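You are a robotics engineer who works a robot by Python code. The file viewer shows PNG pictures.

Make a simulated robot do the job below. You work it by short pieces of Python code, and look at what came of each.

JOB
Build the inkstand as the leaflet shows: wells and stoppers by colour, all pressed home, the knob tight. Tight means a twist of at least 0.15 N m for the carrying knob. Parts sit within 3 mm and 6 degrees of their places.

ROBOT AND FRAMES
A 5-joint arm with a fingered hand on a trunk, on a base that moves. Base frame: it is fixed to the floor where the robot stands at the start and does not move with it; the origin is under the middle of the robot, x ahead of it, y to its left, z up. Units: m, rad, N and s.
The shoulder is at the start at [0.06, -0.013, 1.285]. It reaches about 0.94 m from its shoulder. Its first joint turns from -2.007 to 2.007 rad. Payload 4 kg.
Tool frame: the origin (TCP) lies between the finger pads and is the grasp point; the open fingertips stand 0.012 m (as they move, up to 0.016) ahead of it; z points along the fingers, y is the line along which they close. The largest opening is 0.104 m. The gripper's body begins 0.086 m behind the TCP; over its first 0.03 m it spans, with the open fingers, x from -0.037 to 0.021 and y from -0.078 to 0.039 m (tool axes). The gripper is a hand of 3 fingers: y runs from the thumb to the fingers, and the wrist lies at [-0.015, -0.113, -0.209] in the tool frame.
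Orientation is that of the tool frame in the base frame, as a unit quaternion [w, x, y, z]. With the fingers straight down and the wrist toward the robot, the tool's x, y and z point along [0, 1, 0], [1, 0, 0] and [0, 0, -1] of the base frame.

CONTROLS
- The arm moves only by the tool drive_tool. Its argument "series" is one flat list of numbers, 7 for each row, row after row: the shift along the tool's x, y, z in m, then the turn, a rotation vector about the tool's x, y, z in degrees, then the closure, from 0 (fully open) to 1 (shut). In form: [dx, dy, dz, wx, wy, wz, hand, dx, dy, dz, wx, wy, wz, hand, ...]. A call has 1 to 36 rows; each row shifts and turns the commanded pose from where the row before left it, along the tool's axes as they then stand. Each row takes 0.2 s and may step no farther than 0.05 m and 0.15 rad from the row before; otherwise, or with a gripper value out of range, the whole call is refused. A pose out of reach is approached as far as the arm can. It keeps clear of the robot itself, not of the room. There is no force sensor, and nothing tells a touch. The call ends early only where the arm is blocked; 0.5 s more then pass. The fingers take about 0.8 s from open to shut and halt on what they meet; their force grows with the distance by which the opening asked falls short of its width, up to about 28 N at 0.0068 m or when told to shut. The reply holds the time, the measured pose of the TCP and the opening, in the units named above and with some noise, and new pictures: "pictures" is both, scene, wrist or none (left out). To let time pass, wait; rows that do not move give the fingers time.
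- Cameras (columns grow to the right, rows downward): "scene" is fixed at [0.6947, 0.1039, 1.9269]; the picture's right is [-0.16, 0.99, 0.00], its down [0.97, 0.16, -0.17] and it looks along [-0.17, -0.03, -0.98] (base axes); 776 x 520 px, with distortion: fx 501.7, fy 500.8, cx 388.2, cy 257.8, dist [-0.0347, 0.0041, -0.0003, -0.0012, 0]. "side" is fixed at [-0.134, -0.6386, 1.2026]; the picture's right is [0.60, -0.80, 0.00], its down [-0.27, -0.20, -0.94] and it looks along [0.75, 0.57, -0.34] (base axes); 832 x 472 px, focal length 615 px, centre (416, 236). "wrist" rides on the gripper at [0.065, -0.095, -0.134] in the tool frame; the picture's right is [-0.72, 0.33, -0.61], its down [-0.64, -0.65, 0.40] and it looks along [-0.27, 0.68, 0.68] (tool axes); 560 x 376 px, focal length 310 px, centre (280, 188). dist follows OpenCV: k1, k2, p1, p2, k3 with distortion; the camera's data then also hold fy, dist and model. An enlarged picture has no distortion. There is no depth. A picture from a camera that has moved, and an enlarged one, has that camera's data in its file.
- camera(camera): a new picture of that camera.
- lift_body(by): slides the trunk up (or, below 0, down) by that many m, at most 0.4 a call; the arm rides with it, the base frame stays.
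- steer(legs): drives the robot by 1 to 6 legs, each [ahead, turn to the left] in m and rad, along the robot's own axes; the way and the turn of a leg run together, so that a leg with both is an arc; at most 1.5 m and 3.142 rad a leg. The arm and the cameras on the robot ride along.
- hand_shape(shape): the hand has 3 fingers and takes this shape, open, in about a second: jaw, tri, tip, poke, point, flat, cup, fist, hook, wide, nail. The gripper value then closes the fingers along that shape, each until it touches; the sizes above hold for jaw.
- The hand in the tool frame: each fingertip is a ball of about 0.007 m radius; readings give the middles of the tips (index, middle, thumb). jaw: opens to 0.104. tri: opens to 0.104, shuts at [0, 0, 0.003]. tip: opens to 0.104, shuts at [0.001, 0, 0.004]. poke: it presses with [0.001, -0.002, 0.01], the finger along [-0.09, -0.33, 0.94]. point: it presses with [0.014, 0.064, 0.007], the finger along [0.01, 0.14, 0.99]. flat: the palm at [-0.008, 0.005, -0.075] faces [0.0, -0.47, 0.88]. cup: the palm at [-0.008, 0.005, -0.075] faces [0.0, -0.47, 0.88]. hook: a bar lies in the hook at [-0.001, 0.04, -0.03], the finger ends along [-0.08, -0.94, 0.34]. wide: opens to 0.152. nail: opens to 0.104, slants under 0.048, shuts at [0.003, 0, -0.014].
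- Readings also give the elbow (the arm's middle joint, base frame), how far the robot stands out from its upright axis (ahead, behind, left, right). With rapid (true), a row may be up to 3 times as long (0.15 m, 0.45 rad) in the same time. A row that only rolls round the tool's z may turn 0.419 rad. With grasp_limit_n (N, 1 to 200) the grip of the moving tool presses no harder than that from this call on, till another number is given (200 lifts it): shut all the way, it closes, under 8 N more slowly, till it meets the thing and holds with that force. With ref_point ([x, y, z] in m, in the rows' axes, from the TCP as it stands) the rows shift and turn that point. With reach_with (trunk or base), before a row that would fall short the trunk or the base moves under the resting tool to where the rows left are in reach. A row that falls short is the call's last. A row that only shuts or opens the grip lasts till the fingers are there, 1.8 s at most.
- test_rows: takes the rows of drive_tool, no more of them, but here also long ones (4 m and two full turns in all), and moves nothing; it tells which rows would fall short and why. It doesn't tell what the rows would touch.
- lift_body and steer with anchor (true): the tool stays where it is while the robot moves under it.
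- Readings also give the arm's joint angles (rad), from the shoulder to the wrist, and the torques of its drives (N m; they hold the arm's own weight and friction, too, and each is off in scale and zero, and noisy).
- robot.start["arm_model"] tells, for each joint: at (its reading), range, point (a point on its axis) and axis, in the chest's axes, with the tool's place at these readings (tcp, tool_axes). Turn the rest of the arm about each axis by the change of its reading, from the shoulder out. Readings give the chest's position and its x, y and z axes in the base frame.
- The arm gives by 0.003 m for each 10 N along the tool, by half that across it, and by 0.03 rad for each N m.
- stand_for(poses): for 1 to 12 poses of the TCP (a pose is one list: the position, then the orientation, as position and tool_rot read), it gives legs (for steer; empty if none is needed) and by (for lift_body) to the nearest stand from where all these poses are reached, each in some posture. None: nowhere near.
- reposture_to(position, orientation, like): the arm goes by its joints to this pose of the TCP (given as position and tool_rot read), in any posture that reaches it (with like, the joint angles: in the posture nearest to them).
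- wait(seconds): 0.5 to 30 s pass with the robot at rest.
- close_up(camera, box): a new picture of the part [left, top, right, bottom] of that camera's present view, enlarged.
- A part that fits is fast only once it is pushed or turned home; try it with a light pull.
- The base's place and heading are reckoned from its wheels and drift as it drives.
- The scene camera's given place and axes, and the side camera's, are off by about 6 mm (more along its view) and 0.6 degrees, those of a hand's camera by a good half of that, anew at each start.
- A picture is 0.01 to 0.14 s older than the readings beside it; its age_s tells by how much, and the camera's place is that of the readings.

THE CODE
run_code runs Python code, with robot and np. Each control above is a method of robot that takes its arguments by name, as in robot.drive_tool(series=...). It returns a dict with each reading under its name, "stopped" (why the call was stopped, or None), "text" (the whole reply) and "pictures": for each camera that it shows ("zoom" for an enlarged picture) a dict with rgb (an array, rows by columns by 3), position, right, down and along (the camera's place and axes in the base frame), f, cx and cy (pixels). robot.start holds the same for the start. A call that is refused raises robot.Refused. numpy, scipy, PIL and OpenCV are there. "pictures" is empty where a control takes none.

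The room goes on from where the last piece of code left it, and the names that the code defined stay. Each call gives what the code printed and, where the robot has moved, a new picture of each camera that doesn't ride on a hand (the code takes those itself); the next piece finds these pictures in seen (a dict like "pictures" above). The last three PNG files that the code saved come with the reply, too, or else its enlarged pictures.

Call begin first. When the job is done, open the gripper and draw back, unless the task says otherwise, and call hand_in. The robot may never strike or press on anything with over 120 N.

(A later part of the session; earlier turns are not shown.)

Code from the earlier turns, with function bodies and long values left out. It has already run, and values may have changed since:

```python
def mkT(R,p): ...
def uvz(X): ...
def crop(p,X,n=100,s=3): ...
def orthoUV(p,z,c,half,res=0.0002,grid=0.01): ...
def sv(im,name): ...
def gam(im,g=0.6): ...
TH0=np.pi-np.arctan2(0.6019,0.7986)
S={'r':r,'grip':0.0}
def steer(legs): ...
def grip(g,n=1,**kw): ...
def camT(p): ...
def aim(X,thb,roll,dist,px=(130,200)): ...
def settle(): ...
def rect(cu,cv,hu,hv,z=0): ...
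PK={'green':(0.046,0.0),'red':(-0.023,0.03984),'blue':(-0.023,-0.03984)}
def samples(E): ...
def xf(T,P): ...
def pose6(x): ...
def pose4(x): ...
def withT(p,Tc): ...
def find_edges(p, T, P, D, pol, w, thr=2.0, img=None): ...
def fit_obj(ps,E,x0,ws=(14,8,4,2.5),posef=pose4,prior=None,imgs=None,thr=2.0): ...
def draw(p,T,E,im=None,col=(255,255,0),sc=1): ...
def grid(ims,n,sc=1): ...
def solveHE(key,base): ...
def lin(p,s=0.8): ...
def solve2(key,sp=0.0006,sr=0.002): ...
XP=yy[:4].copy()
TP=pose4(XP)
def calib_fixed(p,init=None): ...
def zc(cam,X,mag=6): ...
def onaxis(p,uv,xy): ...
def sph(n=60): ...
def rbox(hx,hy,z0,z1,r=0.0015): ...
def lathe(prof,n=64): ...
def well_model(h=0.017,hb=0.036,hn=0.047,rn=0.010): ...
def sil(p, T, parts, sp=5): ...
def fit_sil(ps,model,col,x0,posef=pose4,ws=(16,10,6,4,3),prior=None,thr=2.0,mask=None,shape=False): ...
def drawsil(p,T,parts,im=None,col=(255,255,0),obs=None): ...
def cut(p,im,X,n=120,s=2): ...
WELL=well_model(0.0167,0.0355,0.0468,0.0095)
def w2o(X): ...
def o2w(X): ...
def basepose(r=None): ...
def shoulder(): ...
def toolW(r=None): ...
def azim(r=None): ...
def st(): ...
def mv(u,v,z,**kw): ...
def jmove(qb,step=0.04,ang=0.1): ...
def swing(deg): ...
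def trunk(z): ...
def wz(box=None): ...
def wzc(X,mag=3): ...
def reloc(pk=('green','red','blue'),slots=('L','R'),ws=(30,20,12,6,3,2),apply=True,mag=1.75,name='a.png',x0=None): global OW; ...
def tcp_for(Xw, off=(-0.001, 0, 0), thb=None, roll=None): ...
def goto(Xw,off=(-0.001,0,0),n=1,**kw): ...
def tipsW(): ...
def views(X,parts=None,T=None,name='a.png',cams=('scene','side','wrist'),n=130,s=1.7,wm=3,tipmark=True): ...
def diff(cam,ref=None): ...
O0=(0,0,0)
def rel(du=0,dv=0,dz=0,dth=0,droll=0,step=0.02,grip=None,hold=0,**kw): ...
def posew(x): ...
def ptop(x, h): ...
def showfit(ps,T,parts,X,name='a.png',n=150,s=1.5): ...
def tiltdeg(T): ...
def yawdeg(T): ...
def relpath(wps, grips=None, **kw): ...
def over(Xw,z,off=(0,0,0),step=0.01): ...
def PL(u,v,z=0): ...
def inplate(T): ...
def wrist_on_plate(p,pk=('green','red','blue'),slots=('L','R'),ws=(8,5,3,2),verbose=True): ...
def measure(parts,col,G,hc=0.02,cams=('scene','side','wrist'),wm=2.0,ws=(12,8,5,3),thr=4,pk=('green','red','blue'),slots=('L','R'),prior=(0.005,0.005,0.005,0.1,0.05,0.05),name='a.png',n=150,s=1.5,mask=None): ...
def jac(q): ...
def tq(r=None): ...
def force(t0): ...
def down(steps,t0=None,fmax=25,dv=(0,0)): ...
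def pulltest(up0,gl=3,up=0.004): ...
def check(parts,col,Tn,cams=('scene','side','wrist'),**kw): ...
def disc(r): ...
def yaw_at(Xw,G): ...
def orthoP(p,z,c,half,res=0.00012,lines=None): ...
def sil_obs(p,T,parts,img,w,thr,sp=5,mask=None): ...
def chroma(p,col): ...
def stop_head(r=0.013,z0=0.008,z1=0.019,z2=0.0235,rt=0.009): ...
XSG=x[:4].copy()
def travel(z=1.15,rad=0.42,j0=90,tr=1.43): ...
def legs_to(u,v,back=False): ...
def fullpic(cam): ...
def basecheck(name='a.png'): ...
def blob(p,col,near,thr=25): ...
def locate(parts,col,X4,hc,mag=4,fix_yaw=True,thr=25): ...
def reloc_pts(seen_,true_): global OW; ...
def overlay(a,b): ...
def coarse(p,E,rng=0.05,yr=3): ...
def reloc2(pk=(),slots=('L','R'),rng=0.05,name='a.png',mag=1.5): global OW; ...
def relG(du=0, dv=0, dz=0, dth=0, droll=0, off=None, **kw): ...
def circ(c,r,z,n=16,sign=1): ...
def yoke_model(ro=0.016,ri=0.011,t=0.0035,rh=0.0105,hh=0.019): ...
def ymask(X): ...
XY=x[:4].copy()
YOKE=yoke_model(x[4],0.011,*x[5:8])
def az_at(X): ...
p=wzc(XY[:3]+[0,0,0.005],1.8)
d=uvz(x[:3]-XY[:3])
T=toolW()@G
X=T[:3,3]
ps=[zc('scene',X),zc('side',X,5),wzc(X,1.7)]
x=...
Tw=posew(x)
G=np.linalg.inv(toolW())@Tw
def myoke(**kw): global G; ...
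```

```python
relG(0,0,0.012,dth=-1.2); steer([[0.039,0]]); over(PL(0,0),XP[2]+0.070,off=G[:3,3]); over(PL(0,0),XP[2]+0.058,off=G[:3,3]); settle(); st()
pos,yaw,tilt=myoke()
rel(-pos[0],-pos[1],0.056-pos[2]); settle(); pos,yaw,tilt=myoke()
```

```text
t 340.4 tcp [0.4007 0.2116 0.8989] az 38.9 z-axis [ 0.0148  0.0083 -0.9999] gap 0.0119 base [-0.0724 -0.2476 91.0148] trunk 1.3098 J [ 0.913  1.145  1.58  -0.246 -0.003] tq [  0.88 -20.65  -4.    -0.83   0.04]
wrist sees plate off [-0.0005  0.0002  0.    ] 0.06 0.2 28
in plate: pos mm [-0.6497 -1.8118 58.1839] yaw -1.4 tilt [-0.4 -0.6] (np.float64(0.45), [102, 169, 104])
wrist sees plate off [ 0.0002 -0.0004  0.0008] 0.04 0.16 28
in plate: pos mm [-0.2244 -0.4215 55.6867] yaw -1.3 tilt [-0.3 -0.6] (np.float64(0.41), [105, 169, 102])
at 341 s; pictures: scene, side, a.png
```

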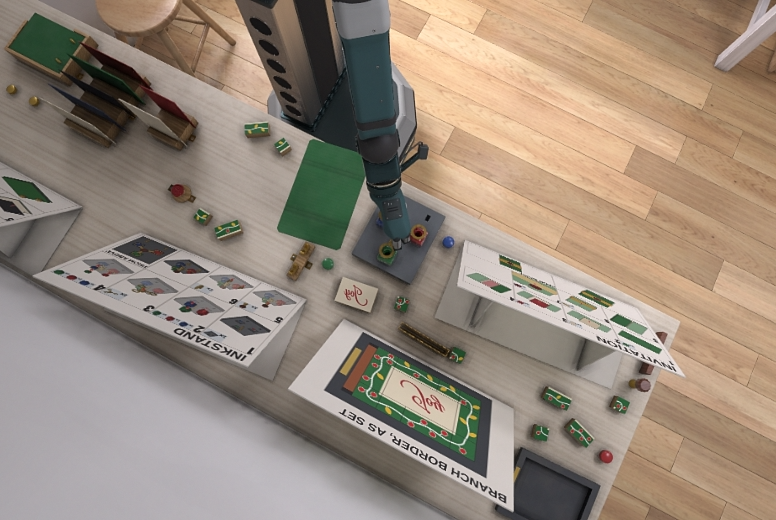

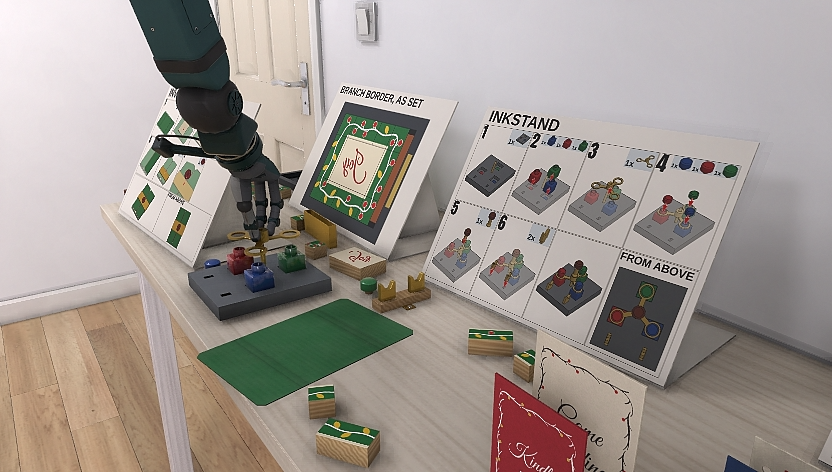

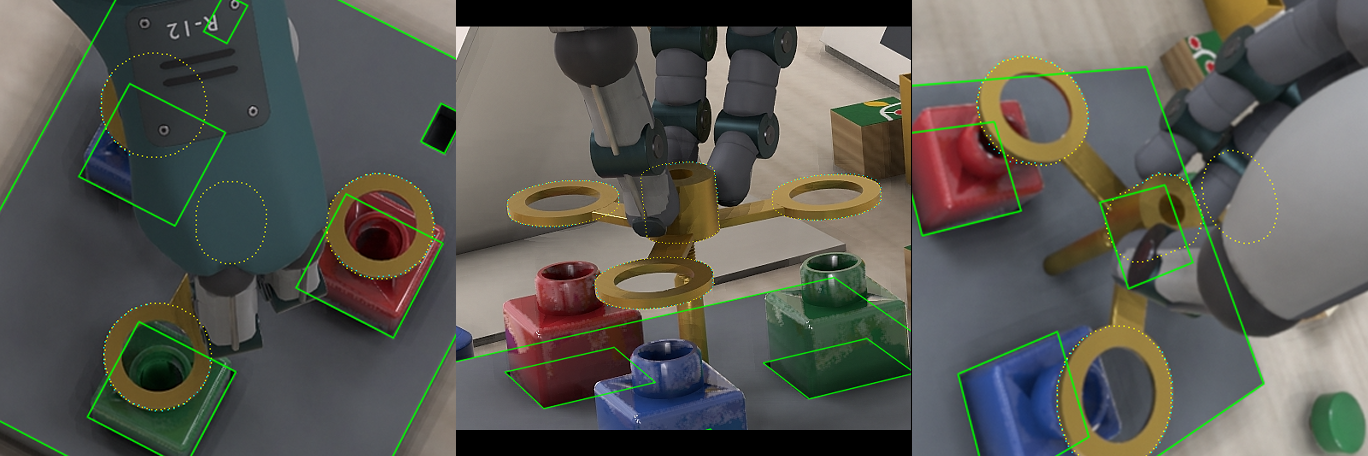

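```python
relG(0.0002,0.0004,0,droll=-1.5); t0=down([0.003]*4,fmax=5); pos,yaw,tilt=myoke()
if abs(pos[2]-0.0437)<0.002 and np.abs(pos[:2]).max()<0.0015:
    rel(-pos[0],-pos[1],0); down([0.002]*3,t0=t0,fmax=5); pos,yaw,tilt=myoke()
```

```text
cmd 3.0 got 4.4 uv [0.4006 0.2131] F [ 0.8  1.1 -1.8] gap 0.0106
cmd 6.0 got 6.3 uv [0.4017 0.2134] F [ 0.5  0.2 -0.7] gap 0.0106
cmd 9.0 got 8.9 uv [0.4007 0.2137] F [ 0.6  0.6 -0.7] gap 0.0106
cmd 12.0 got 10.6 uv [0.4012 0.2134] F [ 0.5  0.7 -1.3] gap 0.0106
wrist sees plate off [-0.0001  0.0006 -0.0004] -0.01 0.16 32
in plate: pos mm [-0.2285 -0.1491 44.0061] yaw 0.4 tilt [-1.3 -0.9] (np.float64(0.45), [108, 169, 104])
cmd 2.0 got 3.0 uv [0.4014 0.2132] F [ 0.2  0.4 -0.5] gap 0.0106
cmd 4.0 got 5.1 uv [0.4001 0.2128] F [ 1.1  1.3 -2.1] gap 0.0106
cmd 6.0 got 6.4 uv [0.4012 0.2139] F [ 0.9  2.  -3.1] gap 0.0107
wrist sees plate off [-0.0007 -0.      0.0004] 0.01 0.12 30
in plate: pos mm [ 0.6105  0.4733 37.4107] yaw 2.3 tilt [-0.4 -0.3] (np.float64(0.44), [106, 167, 106])
at 346 s; pictures: scene, side, a.png
```

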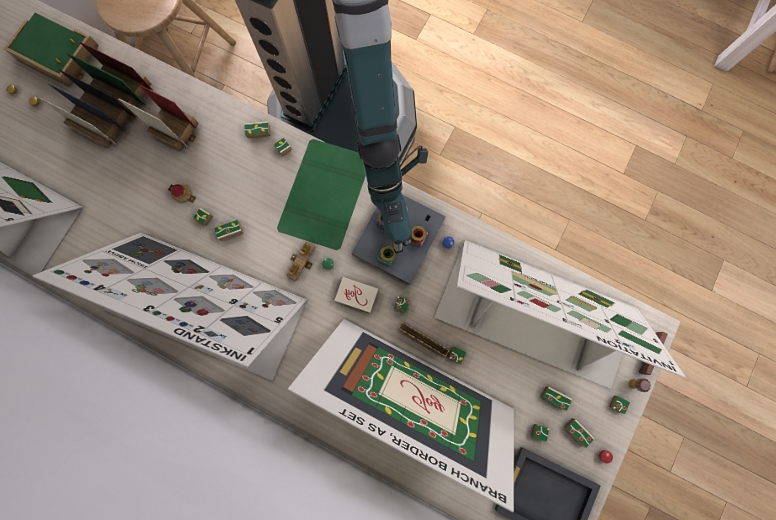

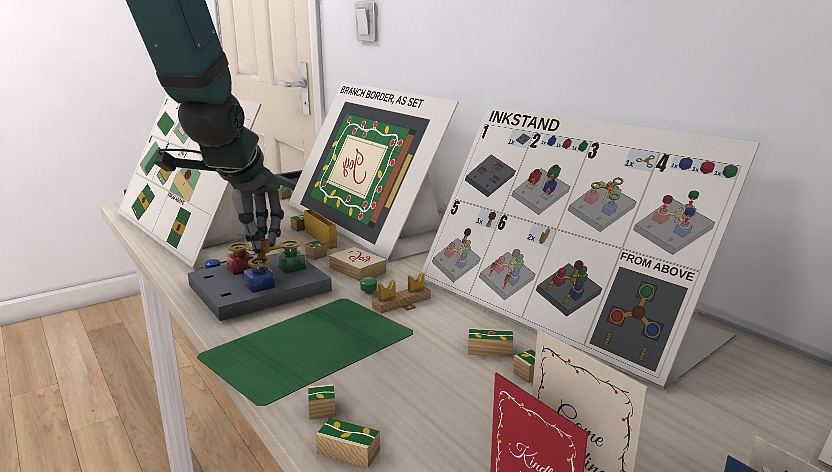

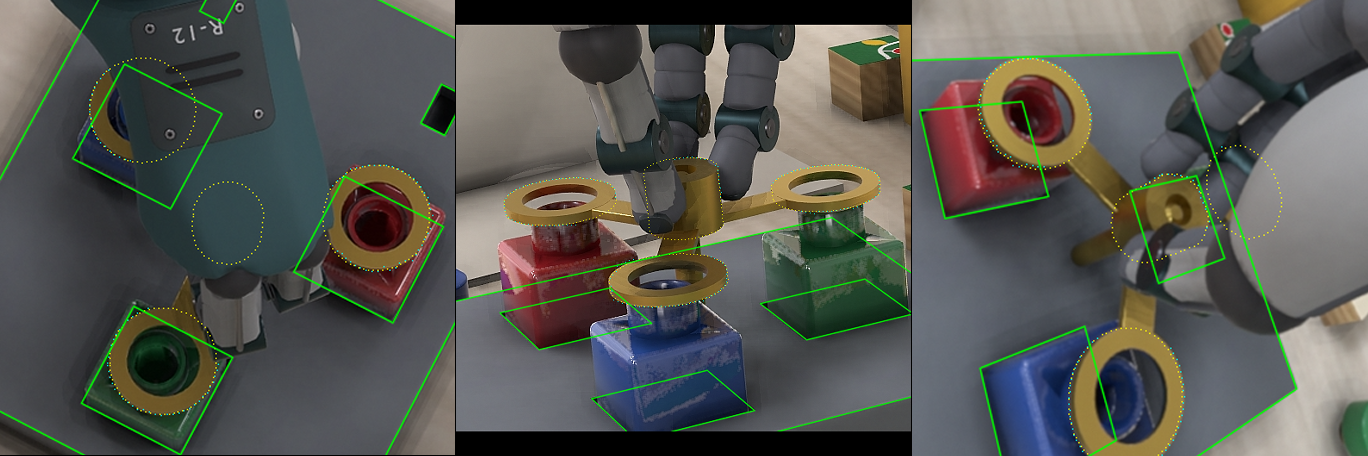

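```python
for i in range(3):
    if abs(yaw)<0.7: break
    relG(-pos[0]*0.7,-pos[1]*0.7,0,droll=yaw*0.9); pos,yaw,tilt=myoke()
if abs(yaw)<1.0:
    t0=down([0.002]*3,fmax=5); pos,yaw,tilt=myoke()
```

```text
wrist sees plate off [0.0004 0.0006 0.0004] 0.07 0.22 31
in plate: pos mm [ 0.6673  0.281  37.089 ] yaw 0.4 tilt [ 0.2 -1.9] (np.float64(0.44), [103, 172, 107])
cmd 2.0 got 2.4 uv [0.4021 0.2146] F [-0.6 -0.9  1.3] gap 0.0107
cmd 4.0 got 4.0 uv [0.3996 0.2124] F [ 0.2 -0.8  1.3] gap 0.0108
cmd 6.0 got 6.9 uv [0.4009 0.2142] F [ 0.5  0.1 -0.4] gap 0.0108
wrist sees plate off [-0.0005  0.0004 -0.0015] 0.01 0.19 33
in plate: pos mm [-0.2094  0.1851 31.8136] yaw -1.1 tilt [ 0. -2.] (np.float64(0.51), [102, 168, 104])
at 349 s; pictures: scene, side, a.png
```

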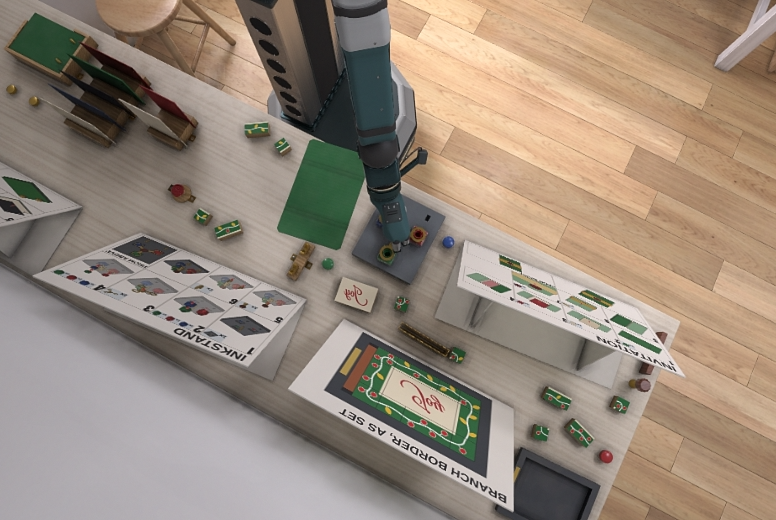

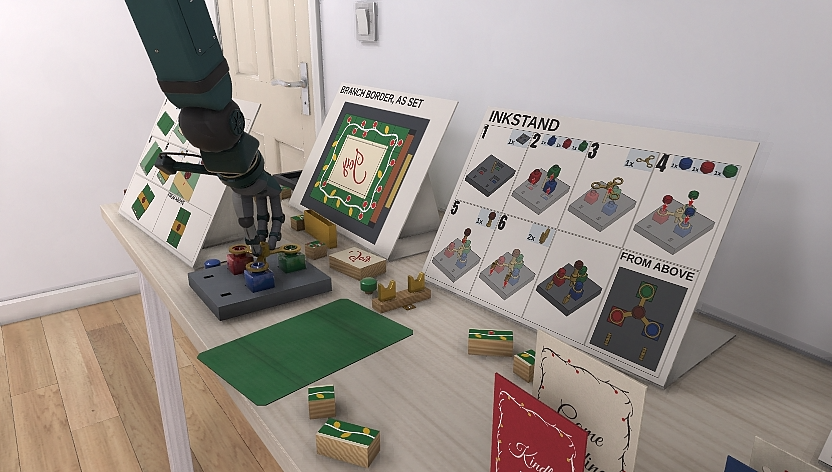

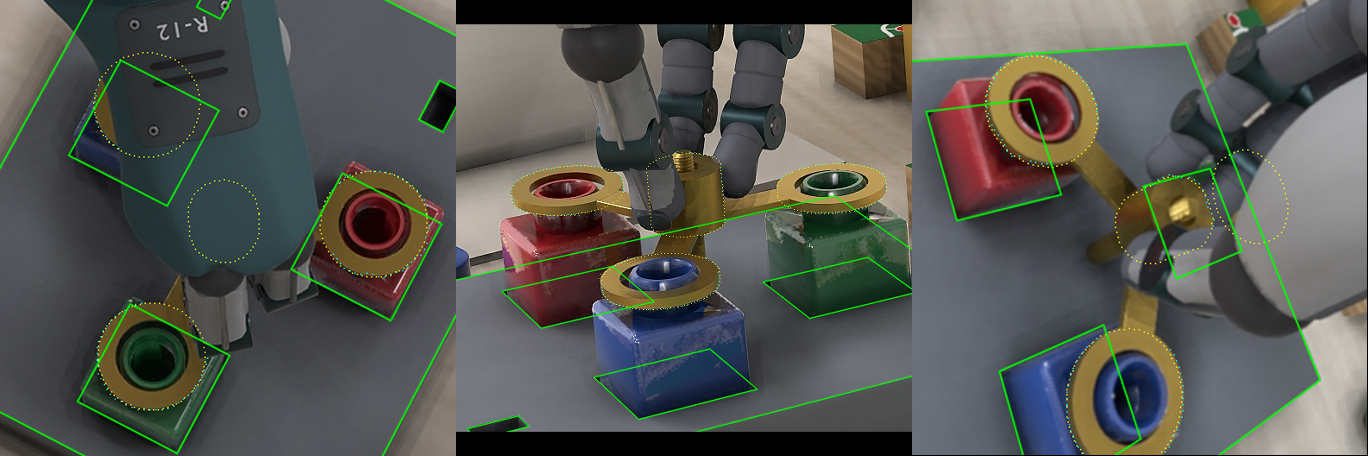

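```python
relG(0,0,0,droll=-1.0); down([0.002]*9,t0=t0,fmax=14); pos,yaw,tilt=myoke()
```

```text
cmd 2.0 got 2.6 uv [0.4002 0.213 ] F [ 0.3 -0.   0.3] gap 0.0108
cmd 4.0 got 4.0 uv [0.4001 0.2134] F [1.6 0.  1.3] gap 0.0108
cmd 6.0 got 5.8 uv [0.4    0.2138] F [2.3 0.4 1.6] gap 0.0109
cmd 8.0 got 7.7 uv [0.4004 0.2127] F [-0.1 -0.5  4.1] gap 0.0114
cmd 10.0 got 8.2 uv [0.4004 0.2129] F [ 0.  -1.7  7.9] gap 0.0119
cmd 12.0 got 7.9 uv [0.4003 0.2142] F [ 1.3 -1.3  8. ] gap 0.012
cmd 14.0 got 8.4 uv [0.4004 0.2142] F [ 2.6 -1.3  9.9] gap 0.0122
cmd 16.0 got 9.2 uv [0.4007 0.2134] F [-0.3 -2.3 15.3] gap 0.0126
wrist sees plate off [-0.0002  0.0001 -0.0003] -0.03 0.1 32
in plate: pos mm [-0.5523 -0.0683 24.3636] yaw -0.5 tilt [ 0.2 -0.2] (np.float64(0.57), [102, 147, 102])
at 353 s; pictures: scene, side, a.png
```

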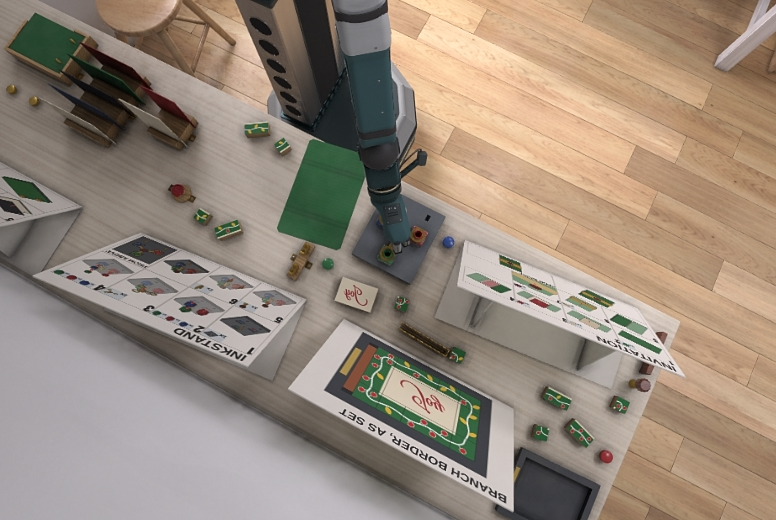

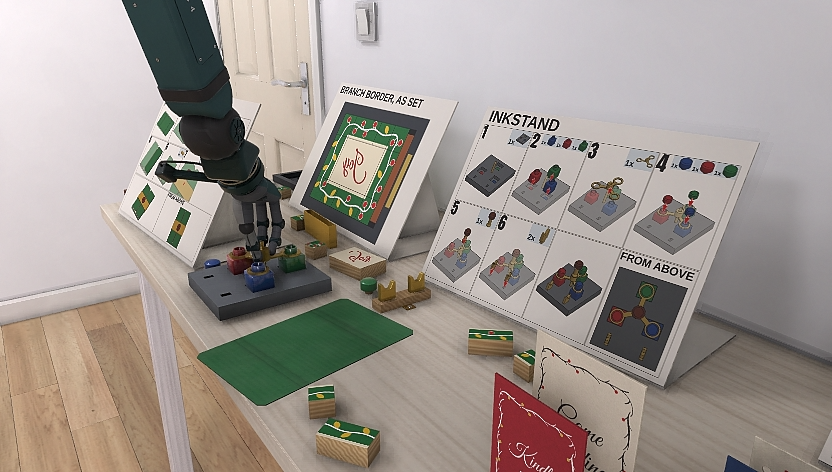

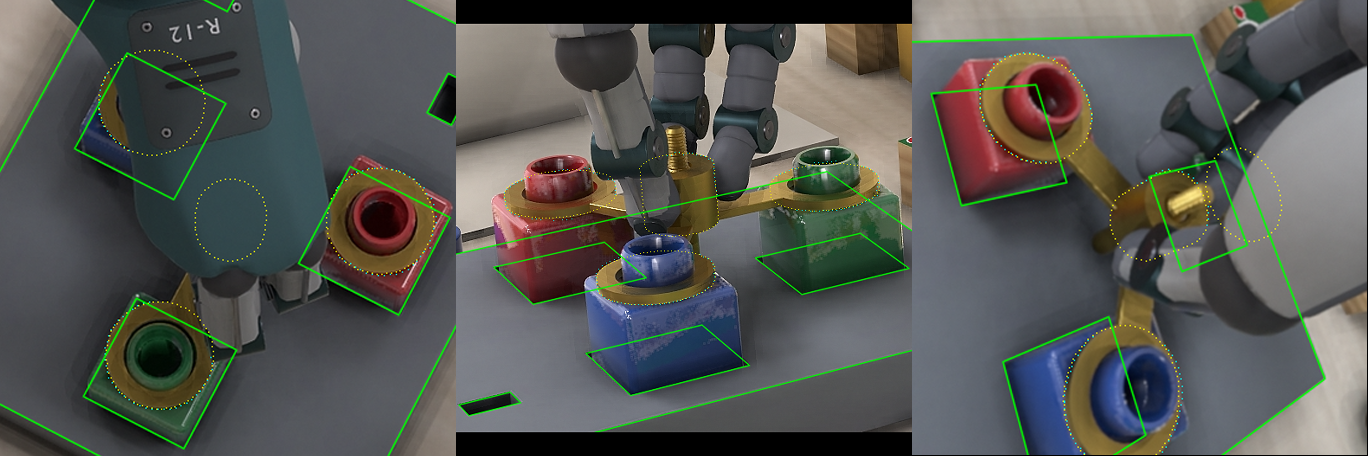

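```python
rel(0,0,0.006); grip(0.72,2); rel(0,0,0.05,step=0.012); mv(0.40,0.12,0.95,thb=TH0,roll=0.); settle(); reloc(pk=(),ws=(6,4,3,2),name='c.png',mag=1.5)
TYOKE=TP@mkT(np.eye(3),[0,0,0.024]); Tw=check(YOKE,'brass',TYOKE,hc=0,wm=1.6,ws=(6,4,3),thr=2,pk=(),mask=ymask,n=190,s=1.2)
pz=zc('scene',XSG[:3],4); sv(gam(orthoUV(pz,0.815,uvz(XSG[:3]),0.07,0.0002)),'b.png'); print(az_at(XSG[:3]+[0,0,0.018]))
```

```text
plate seen off by [0.0006 0.0012 0.0009] yaw 0.05 res 0.13 68
wrist sees plate off [-0.      0.      0.0009] 0.00 0.14 64
in plate: pos mm [ 0.2711 -0.1813 24.2864] yaw 0.5 tilt [ 0. -0.] (np.float64(0.48), [153, 162, 114])
(np.float64(24.516225276939302), np.True_)
at 359 s; pictures: scene, side, c.png, a.png, b.png
```

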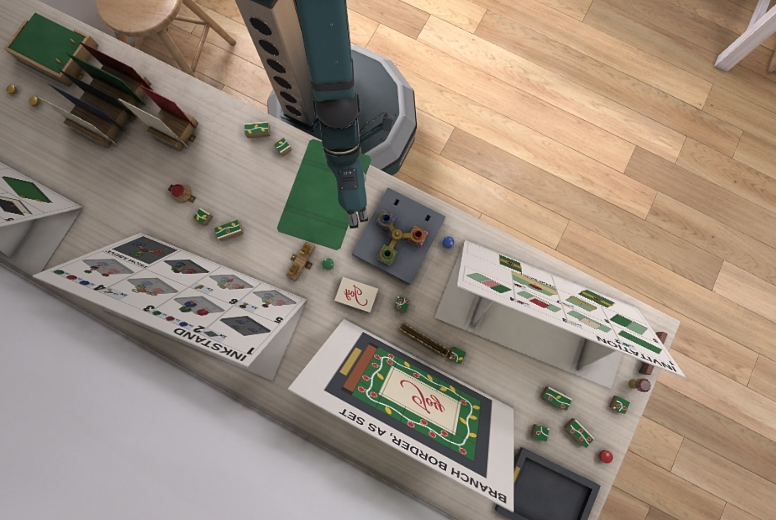

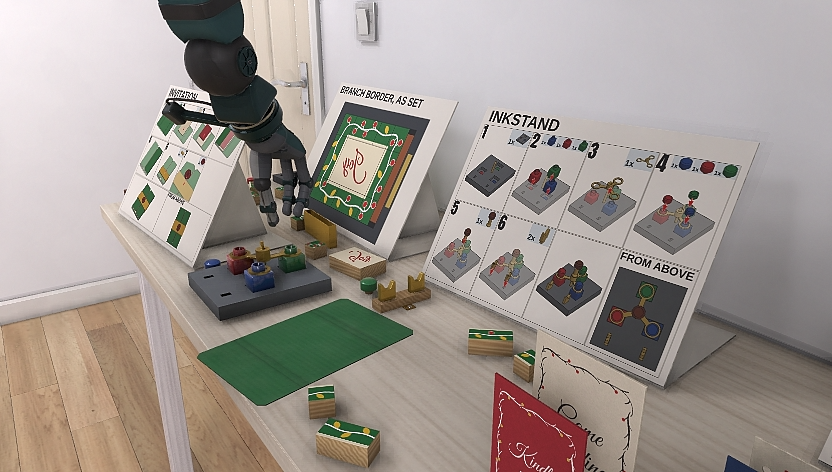

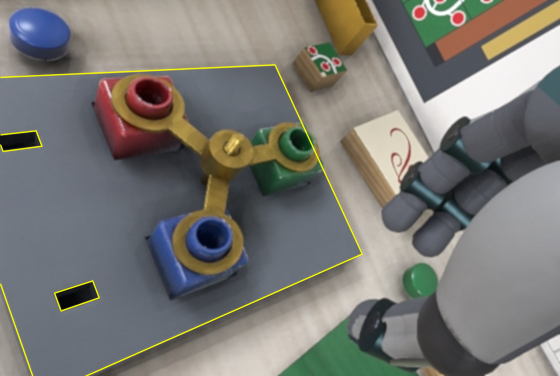

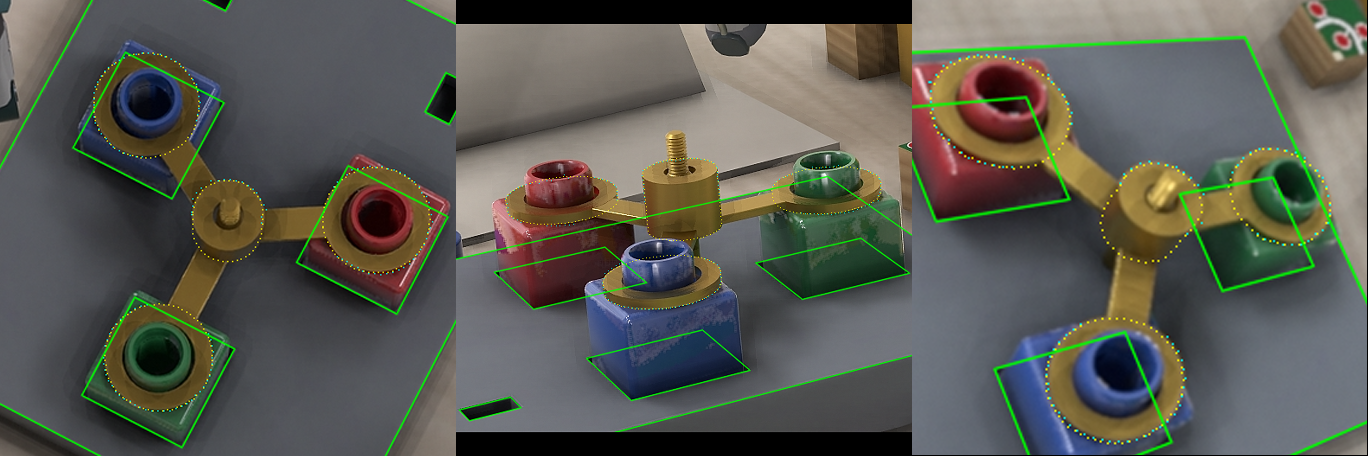

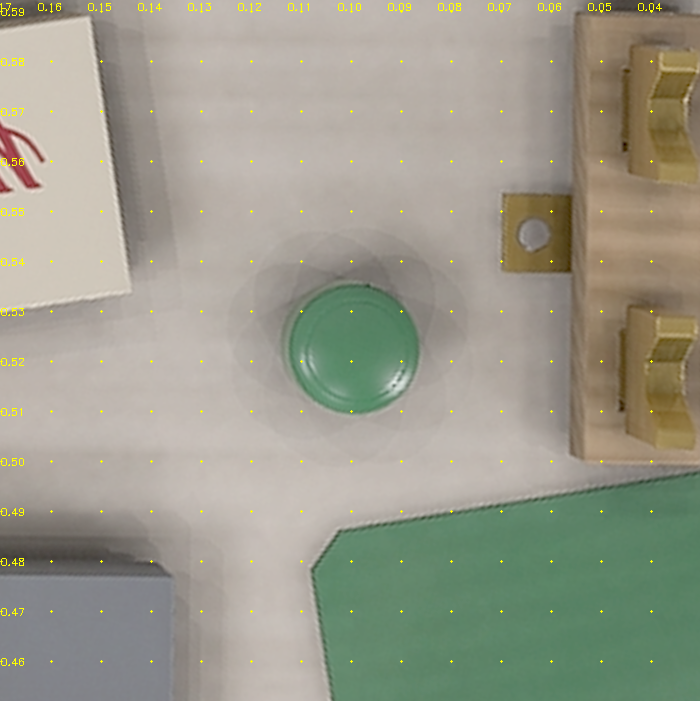

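```python
def stop_head2(r=0.0128): return stop_head(r,0.0084,0.0203,0.0241,0.0093)
STOPH=stop_head2(0.0127)
def approach_stopper(X4,col,cams=('scene','side','wrist'),zc_=0.8172):
    grip(0.62,2); OFF=(0,0.0005,0)
    goto([*X4[:2],0.875],off=OFF,step=0.02); over(X4,0.848,off=OFF); settle()
    x,p,im=locate(STOPH,col,X4,0.017,mag=3,thr=20); d=uvz(x[:3]-X4[:3]); print('wrist sees it off',d,S['fit']); sv(im,'b.png')
    if np.abs(d).max()<0.004 and S['fit'][1][0]>25:
        X2=X4+(x-X4)*0.5; over(X2,0.83,off=OFF,step=0.008); over(X2,zc_,off=OFF,step=0.005); settle(); st()
    return views(X4[:3]+[0,0,0.014],None,None,cams=cams,n=110,s=2,wm=3)
ps=approach_stopper(XSG,'green')
```

```text
wrist sees it off [-0.0009 -0.0001 -0.    ] (np.float64(0.45), [66])
t 365.2 tcp [0.521  0.1001 0.8176] az 24.7 z-axis [ 0.0003 -0.0045 -1.    ] gap 0.0403 base [-0.0733 -0.2484 90.9651] trunk 1.3088 J [ 1.161  1.438  1.19  -0.133 -0.005] tq [  0.83 -21.7   -4.77  -0.7    0.01]
at 365 s; pictures: scene, side, b.png, a.png
```

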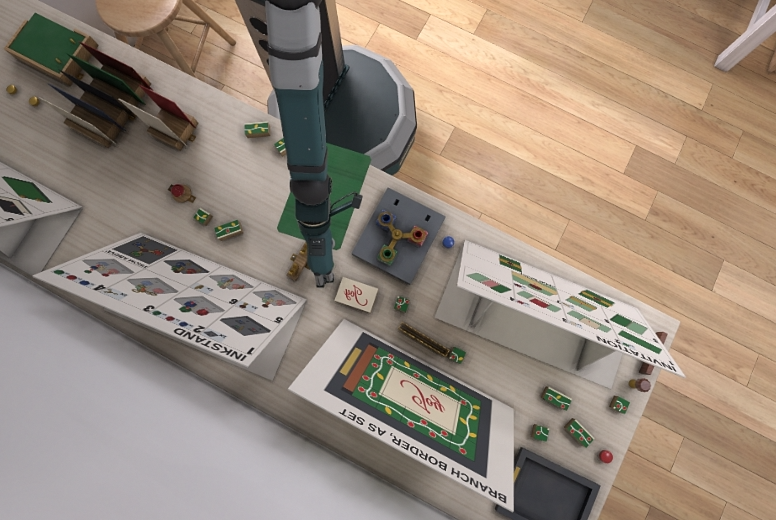

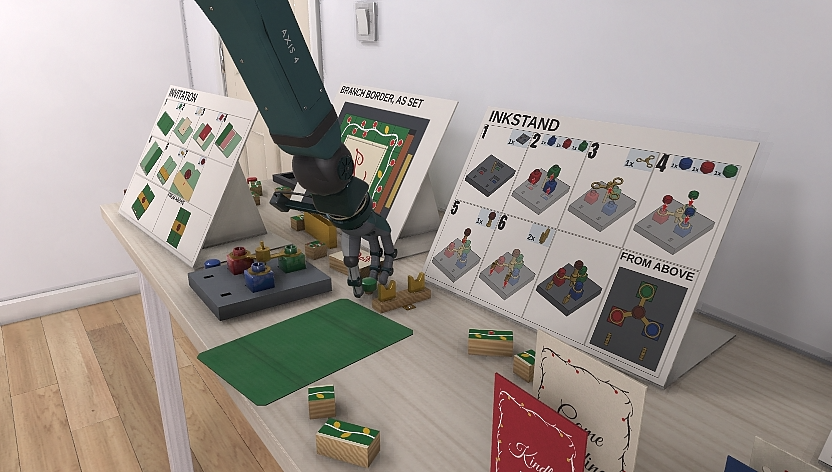

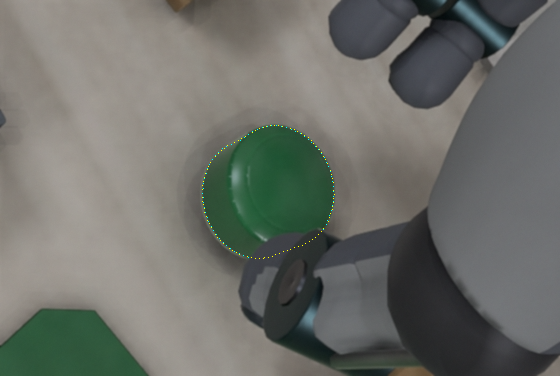

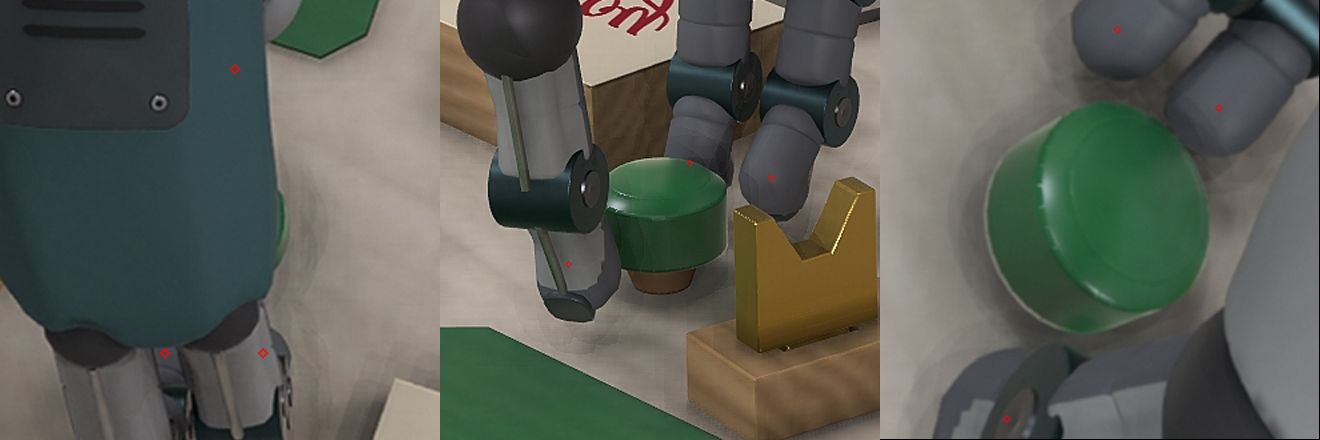

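```python
rel(0.0008,-0.0004,0.0005)
def close_on(f1=4,f2=12):
    grip(1.0,1,grasp_limit_n=f1); print(S['r']['finger_gap'],S['r']['fingertips']); grip(1.0,2,grasp_limit_n=f2); print(S['r']['finger_gap'],S['r']['fingertips'])
close_on(); G=np.linalg.inv(toolW())@pose4(XSG)
rel(0,0,0.035,step=0.007); settle(); st()
CORK=[lathe([(0.0048,0.001),(0.0066,0.0084)])]
def mstop(col,**kw):
    global G
    kw.setdefault('prior',(0.004,0.004,0.004,0.0001,0.08,0.08)); kw.setdefault('ws',(14,8,5,3))
    Tw=measure(STOPH,col,G,hc=0.012,wm=kw.pop('wm',2.0),thr=2,pk=(),n=100,s=2.2,**kw); G=np.linalg.inv(toolW())@Tw; return inplate(Tw)
pos,yaw,tilt=mstop('green'); print(G)
```

```text
0.0213 [[0.0091, 0.0178, 0.0042], [-0.0089, 0.0176, 0.0036], [-0.0002, -0.0172, 0.0023]]
0.0189 [[0.0088, 0.0173, 0.0033], [-0.0095, 0.0147, 0.0028], [-0.0008, -0.0168, 0.0025]]
t 369.9 tcp [0.5215 0.0977 0.8512] az 24.7 z-axis [ 0.0003 -0.0045 -1.    ] gap 0.0182 base [-0.0732 -0.2484 90.9651] trunk 1.3088 J [ 1.161  1.342  1.278 -0.124 -0.007] tq [  0.65 -21.22  -4.81  -0.75   0.01]
wrist sees plate off [0. 0. 0.] 0.00 0.0 0
in plate: pos mm [ 124.0727 -111.427    10.0931] yaw 18.5 tilt [0.1 4. ] (np.float64(0.49), [16, 39, 45])
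[[-0.1189  0.9912  0.0588  0.0013]
 [ 0.9926  0.1174  0.0296  0.0031]
 [ 0.0224  0.0619 -0.9978  0.018 ]
 [ 0.      0.      0.      1.    ]]
at 370 s; pictures: scene, side, a.png
```

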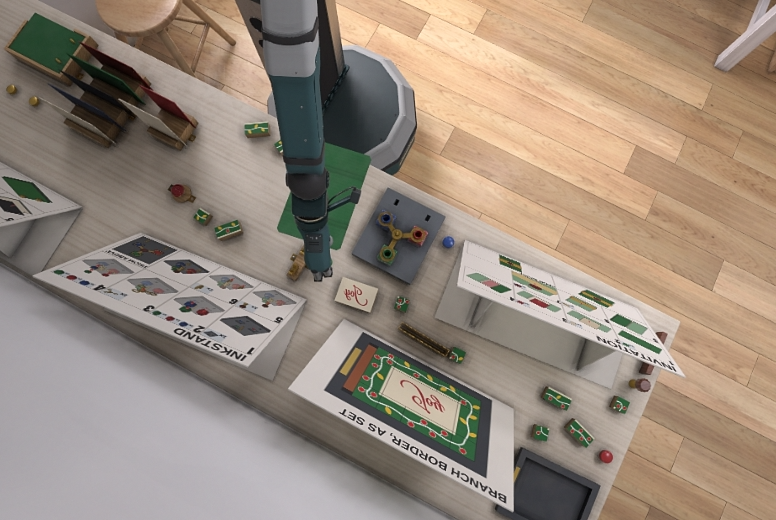

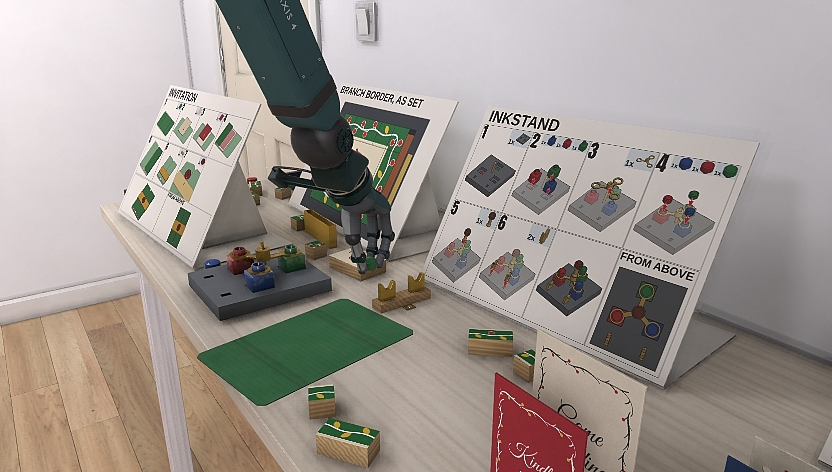

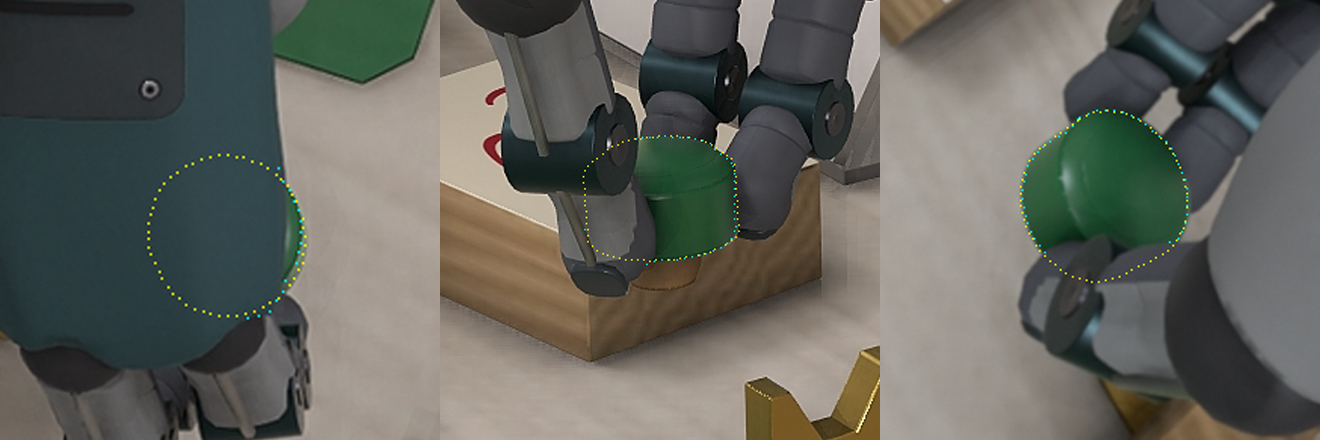

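```python
def neck_pos(col,k=None):
    ps=[zc('scene',PL(*PK[col],0.03)),zc('side',PL(*PK[col],0.03))]
    x=fit_sil(ps,WELL,col,[*PL(*PK[col],-0.012),XP[3]],prior=[0.002,0.002,0.0002,0.02],ws=(5,3),mask=lambda X:X[2]>0.013)
    return inplate(pose4(x))[0]
NK={c:neck_pos(c) for c in ('green','blue','red')}; print({k:v*1000 for k,v in NK.items()})
Tn=toolW()@G; Tn[:3,:3]=np.eye(3); G=np.linalg.inv(toolW())@Tn
rel(0,0,0.05,step=0.015); goto(PL(*PK['green'],0.06),off=G[:3,3],step=0.02); over(PL(*PK['green']),XP[2]+0.038,off=G[:3,3]); settle(); st()
pos,yaw,tilt=mstop('green',prior=(0.004,0.004,0.004,0.0001,0.02,0.02))
```

```text
{'green': array([ 46.3046,  -0.0749, -11.9028]), 'blue': array([-22.9905, -39.092 , -11.4836]), 'red': array([-23.4871,  39.8828, -11.6265])}
t 374.6 tcp [0.4467 0.211  0.878 ] az 36.2 z-axis [-0.0006 -0.0019 -1.    ] gap 0.0177 base [-0.0733 -0.2485 90.9651] trunk 1.3088 J [ 0.956  1.264  1.358 -0.127  0.002] tq [  0.85 -21.44  -4.59  -0.7    0.01]
wrist sees plate off [-0.0003  0.0001 -0.    ] 0.06 0.21 18
in plate: pos mm [46.797   1.3442 36.3431] yaw 30.0 tilt [1.  2.3] (np.float64(0.25), [0, 33, 45])
at 375 s; pictures: scene, side, a.png
```

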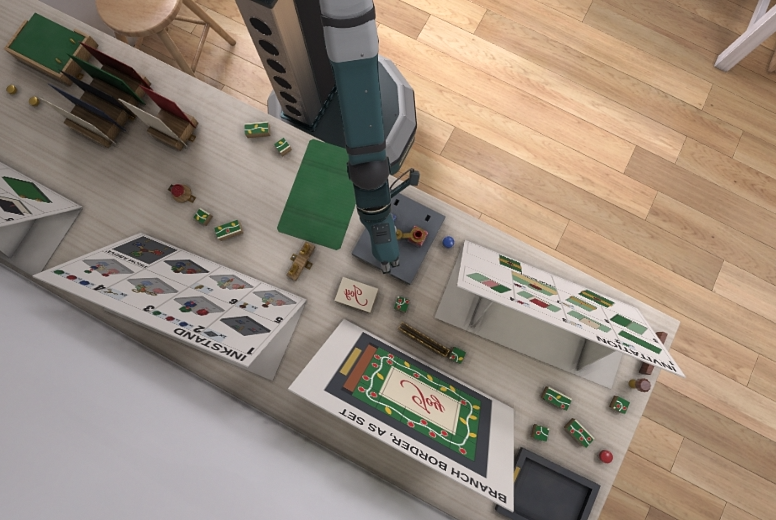

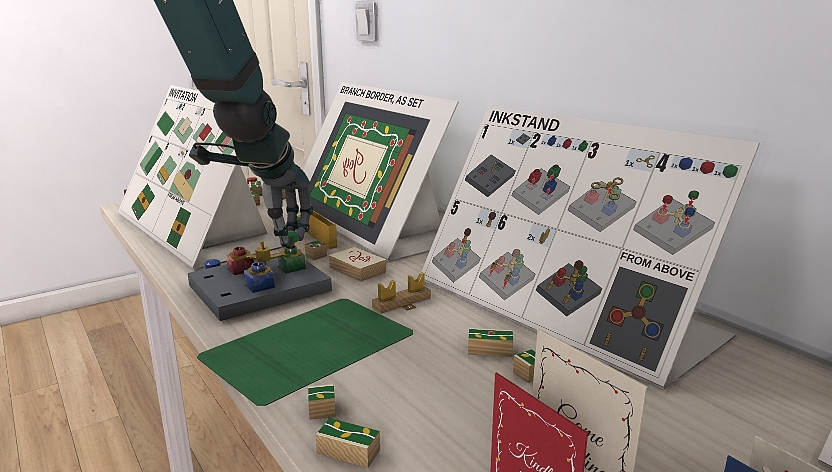

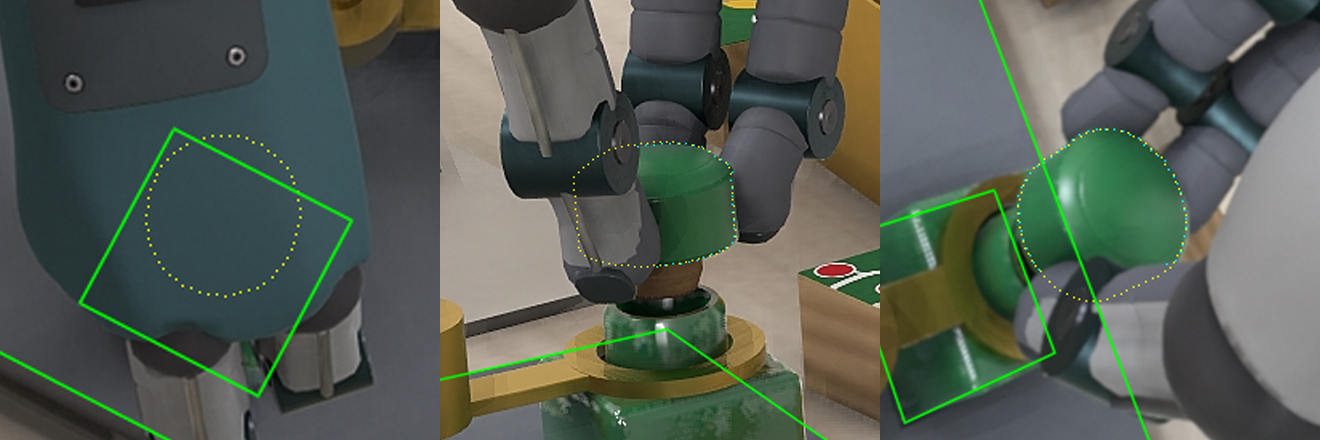

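```python
e=NK['green'][:2]-pos[:2]; rel(e[0],e[1],0); t0=down([0.002]*8,fmax=8)
pos,yaw,tilt=mstop('green',prior=(0.004,0.004,0.004,0.0001,0.02,0.02))
```

```text
cmd 2.0 got 2.0 uv [0.4453 0.209 ] F [-1.1 -1.   1.5] gap 0.0177
cmd 4.0 got 3.3 uv [0.4437 0.2097] F [-0.3  0.   2.3] gap 0.0177
cmd 6.0 got 6.5 uv [0.4435 0.2084] F [-0.2 -0.4  1.8] gap 0.0177
cmd 8.0 got 9.4 uv [0.4434 0.208 ] F [ 0.  -0.6  3.1] gap 0.0177
cmd 10.0 got 10.0 uv [0.4444 0.209 ] F [ 0.5 -0.9  5. ] gap 0.0178
cmd 12.0 got 10.5 uv [0.4446 0.2089] F [ 1.  -1.1  7.9] gap 0.018
cmd 14.0 got 10.6 uv [0.4446 0.2078] F [ 0.2 -1.  10.5] gap 0.0182
wrist sees plate off [-0.0001 -0.0005 -0.    ] -0.01 0.24 16
in plate: pos mm [45.0937 -0.4298 26.5893] yaw 29.8 tilt [1.2 0.7] (np.float64(0.35), [0, 33, 46])
at 379 s; pictures: scene, side, a.png
```

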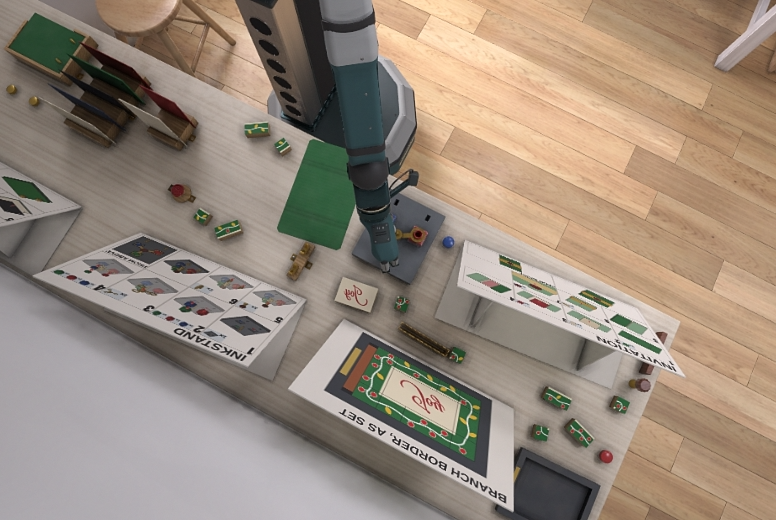

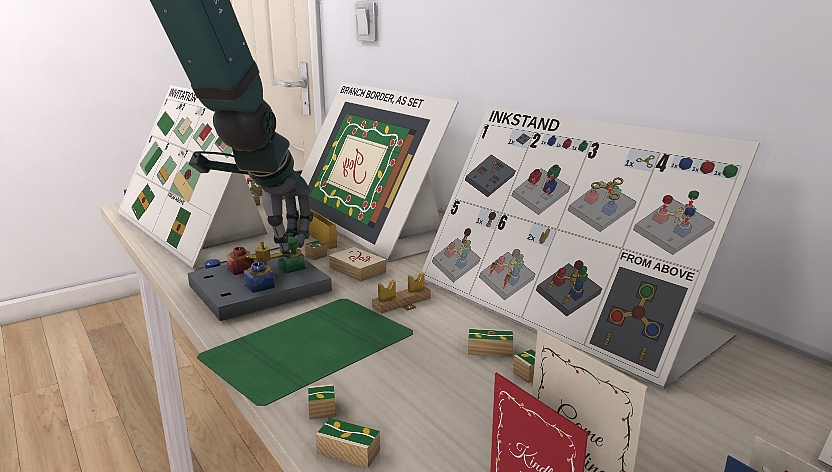

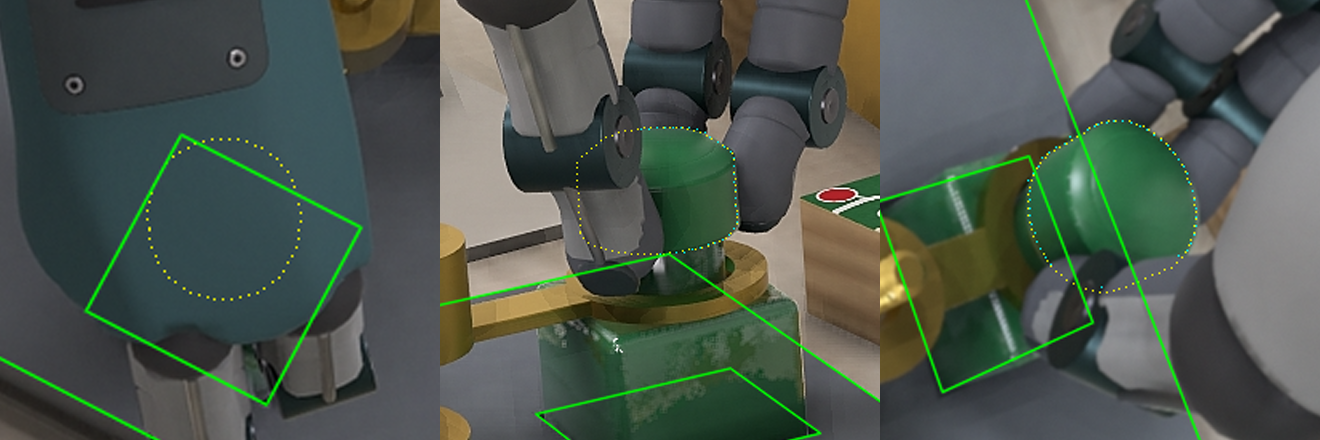

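```python
grip(1.0,1,grasp_limit_n=25); rel(0.0008,0.0003,0); down([0.002]*7,t0=t0,fmax=24); settle()
def sideview(X,n=110,s=2): 
    p=zc('side',X); return crop(p,X,n,s)
X=PL(*PK['green'],0.033); i0=sideview(X)
def unload(t0,lim=2.0):
    for i in range(12):
        F=force(t0)[2]
        if F<lim: break
        rel(0,0,float(np.clip(F*0.0003,0.0012,0.005)))
    print('unloaded',force(t0).round(1),uvz(toolW()[:3,3]))
unload(t0,3); i1=sideview(X); grip(1.0,2,grasp_limit_n=6); rel(0,0,0.004); print(force(t0),uvz(toolW()[:3,3])); i2=sideview(X)
sv(grid([i0,i1,i2],3),'a.png')
```

```text
cmd 2.0 got 0.2 uv [0.4448 0.2081] F [ 0.  -3.6 13.2] gap 0.017
cmd 4.0 got 0.2 uv [0.4452 0.2101] F [-1.7 -4.8 17.6] gap 0.0169
cmd 6.0 got 0.6 uv [0.445  0.2106] F [-2.5 -2.9 19.1] gap 0.0177
cmd 8.0 got 0.4 uv [0.4445 0.2089] F [-4.6 -4.2 23.6] gap 0.0171
cmd 10.0 got 1.3 uv [0.4444 0.2093] F [-5.6 -4.5 26.7] gap 0.0174
unloaded [1.4 0.4 2.1] [0.4448 0.2102 0.8658]
[ 1.1767  0.045  -1.5128] [0.4441 0.2115 0.8691]
at 386 s; pictures: scene, side, a.png
```

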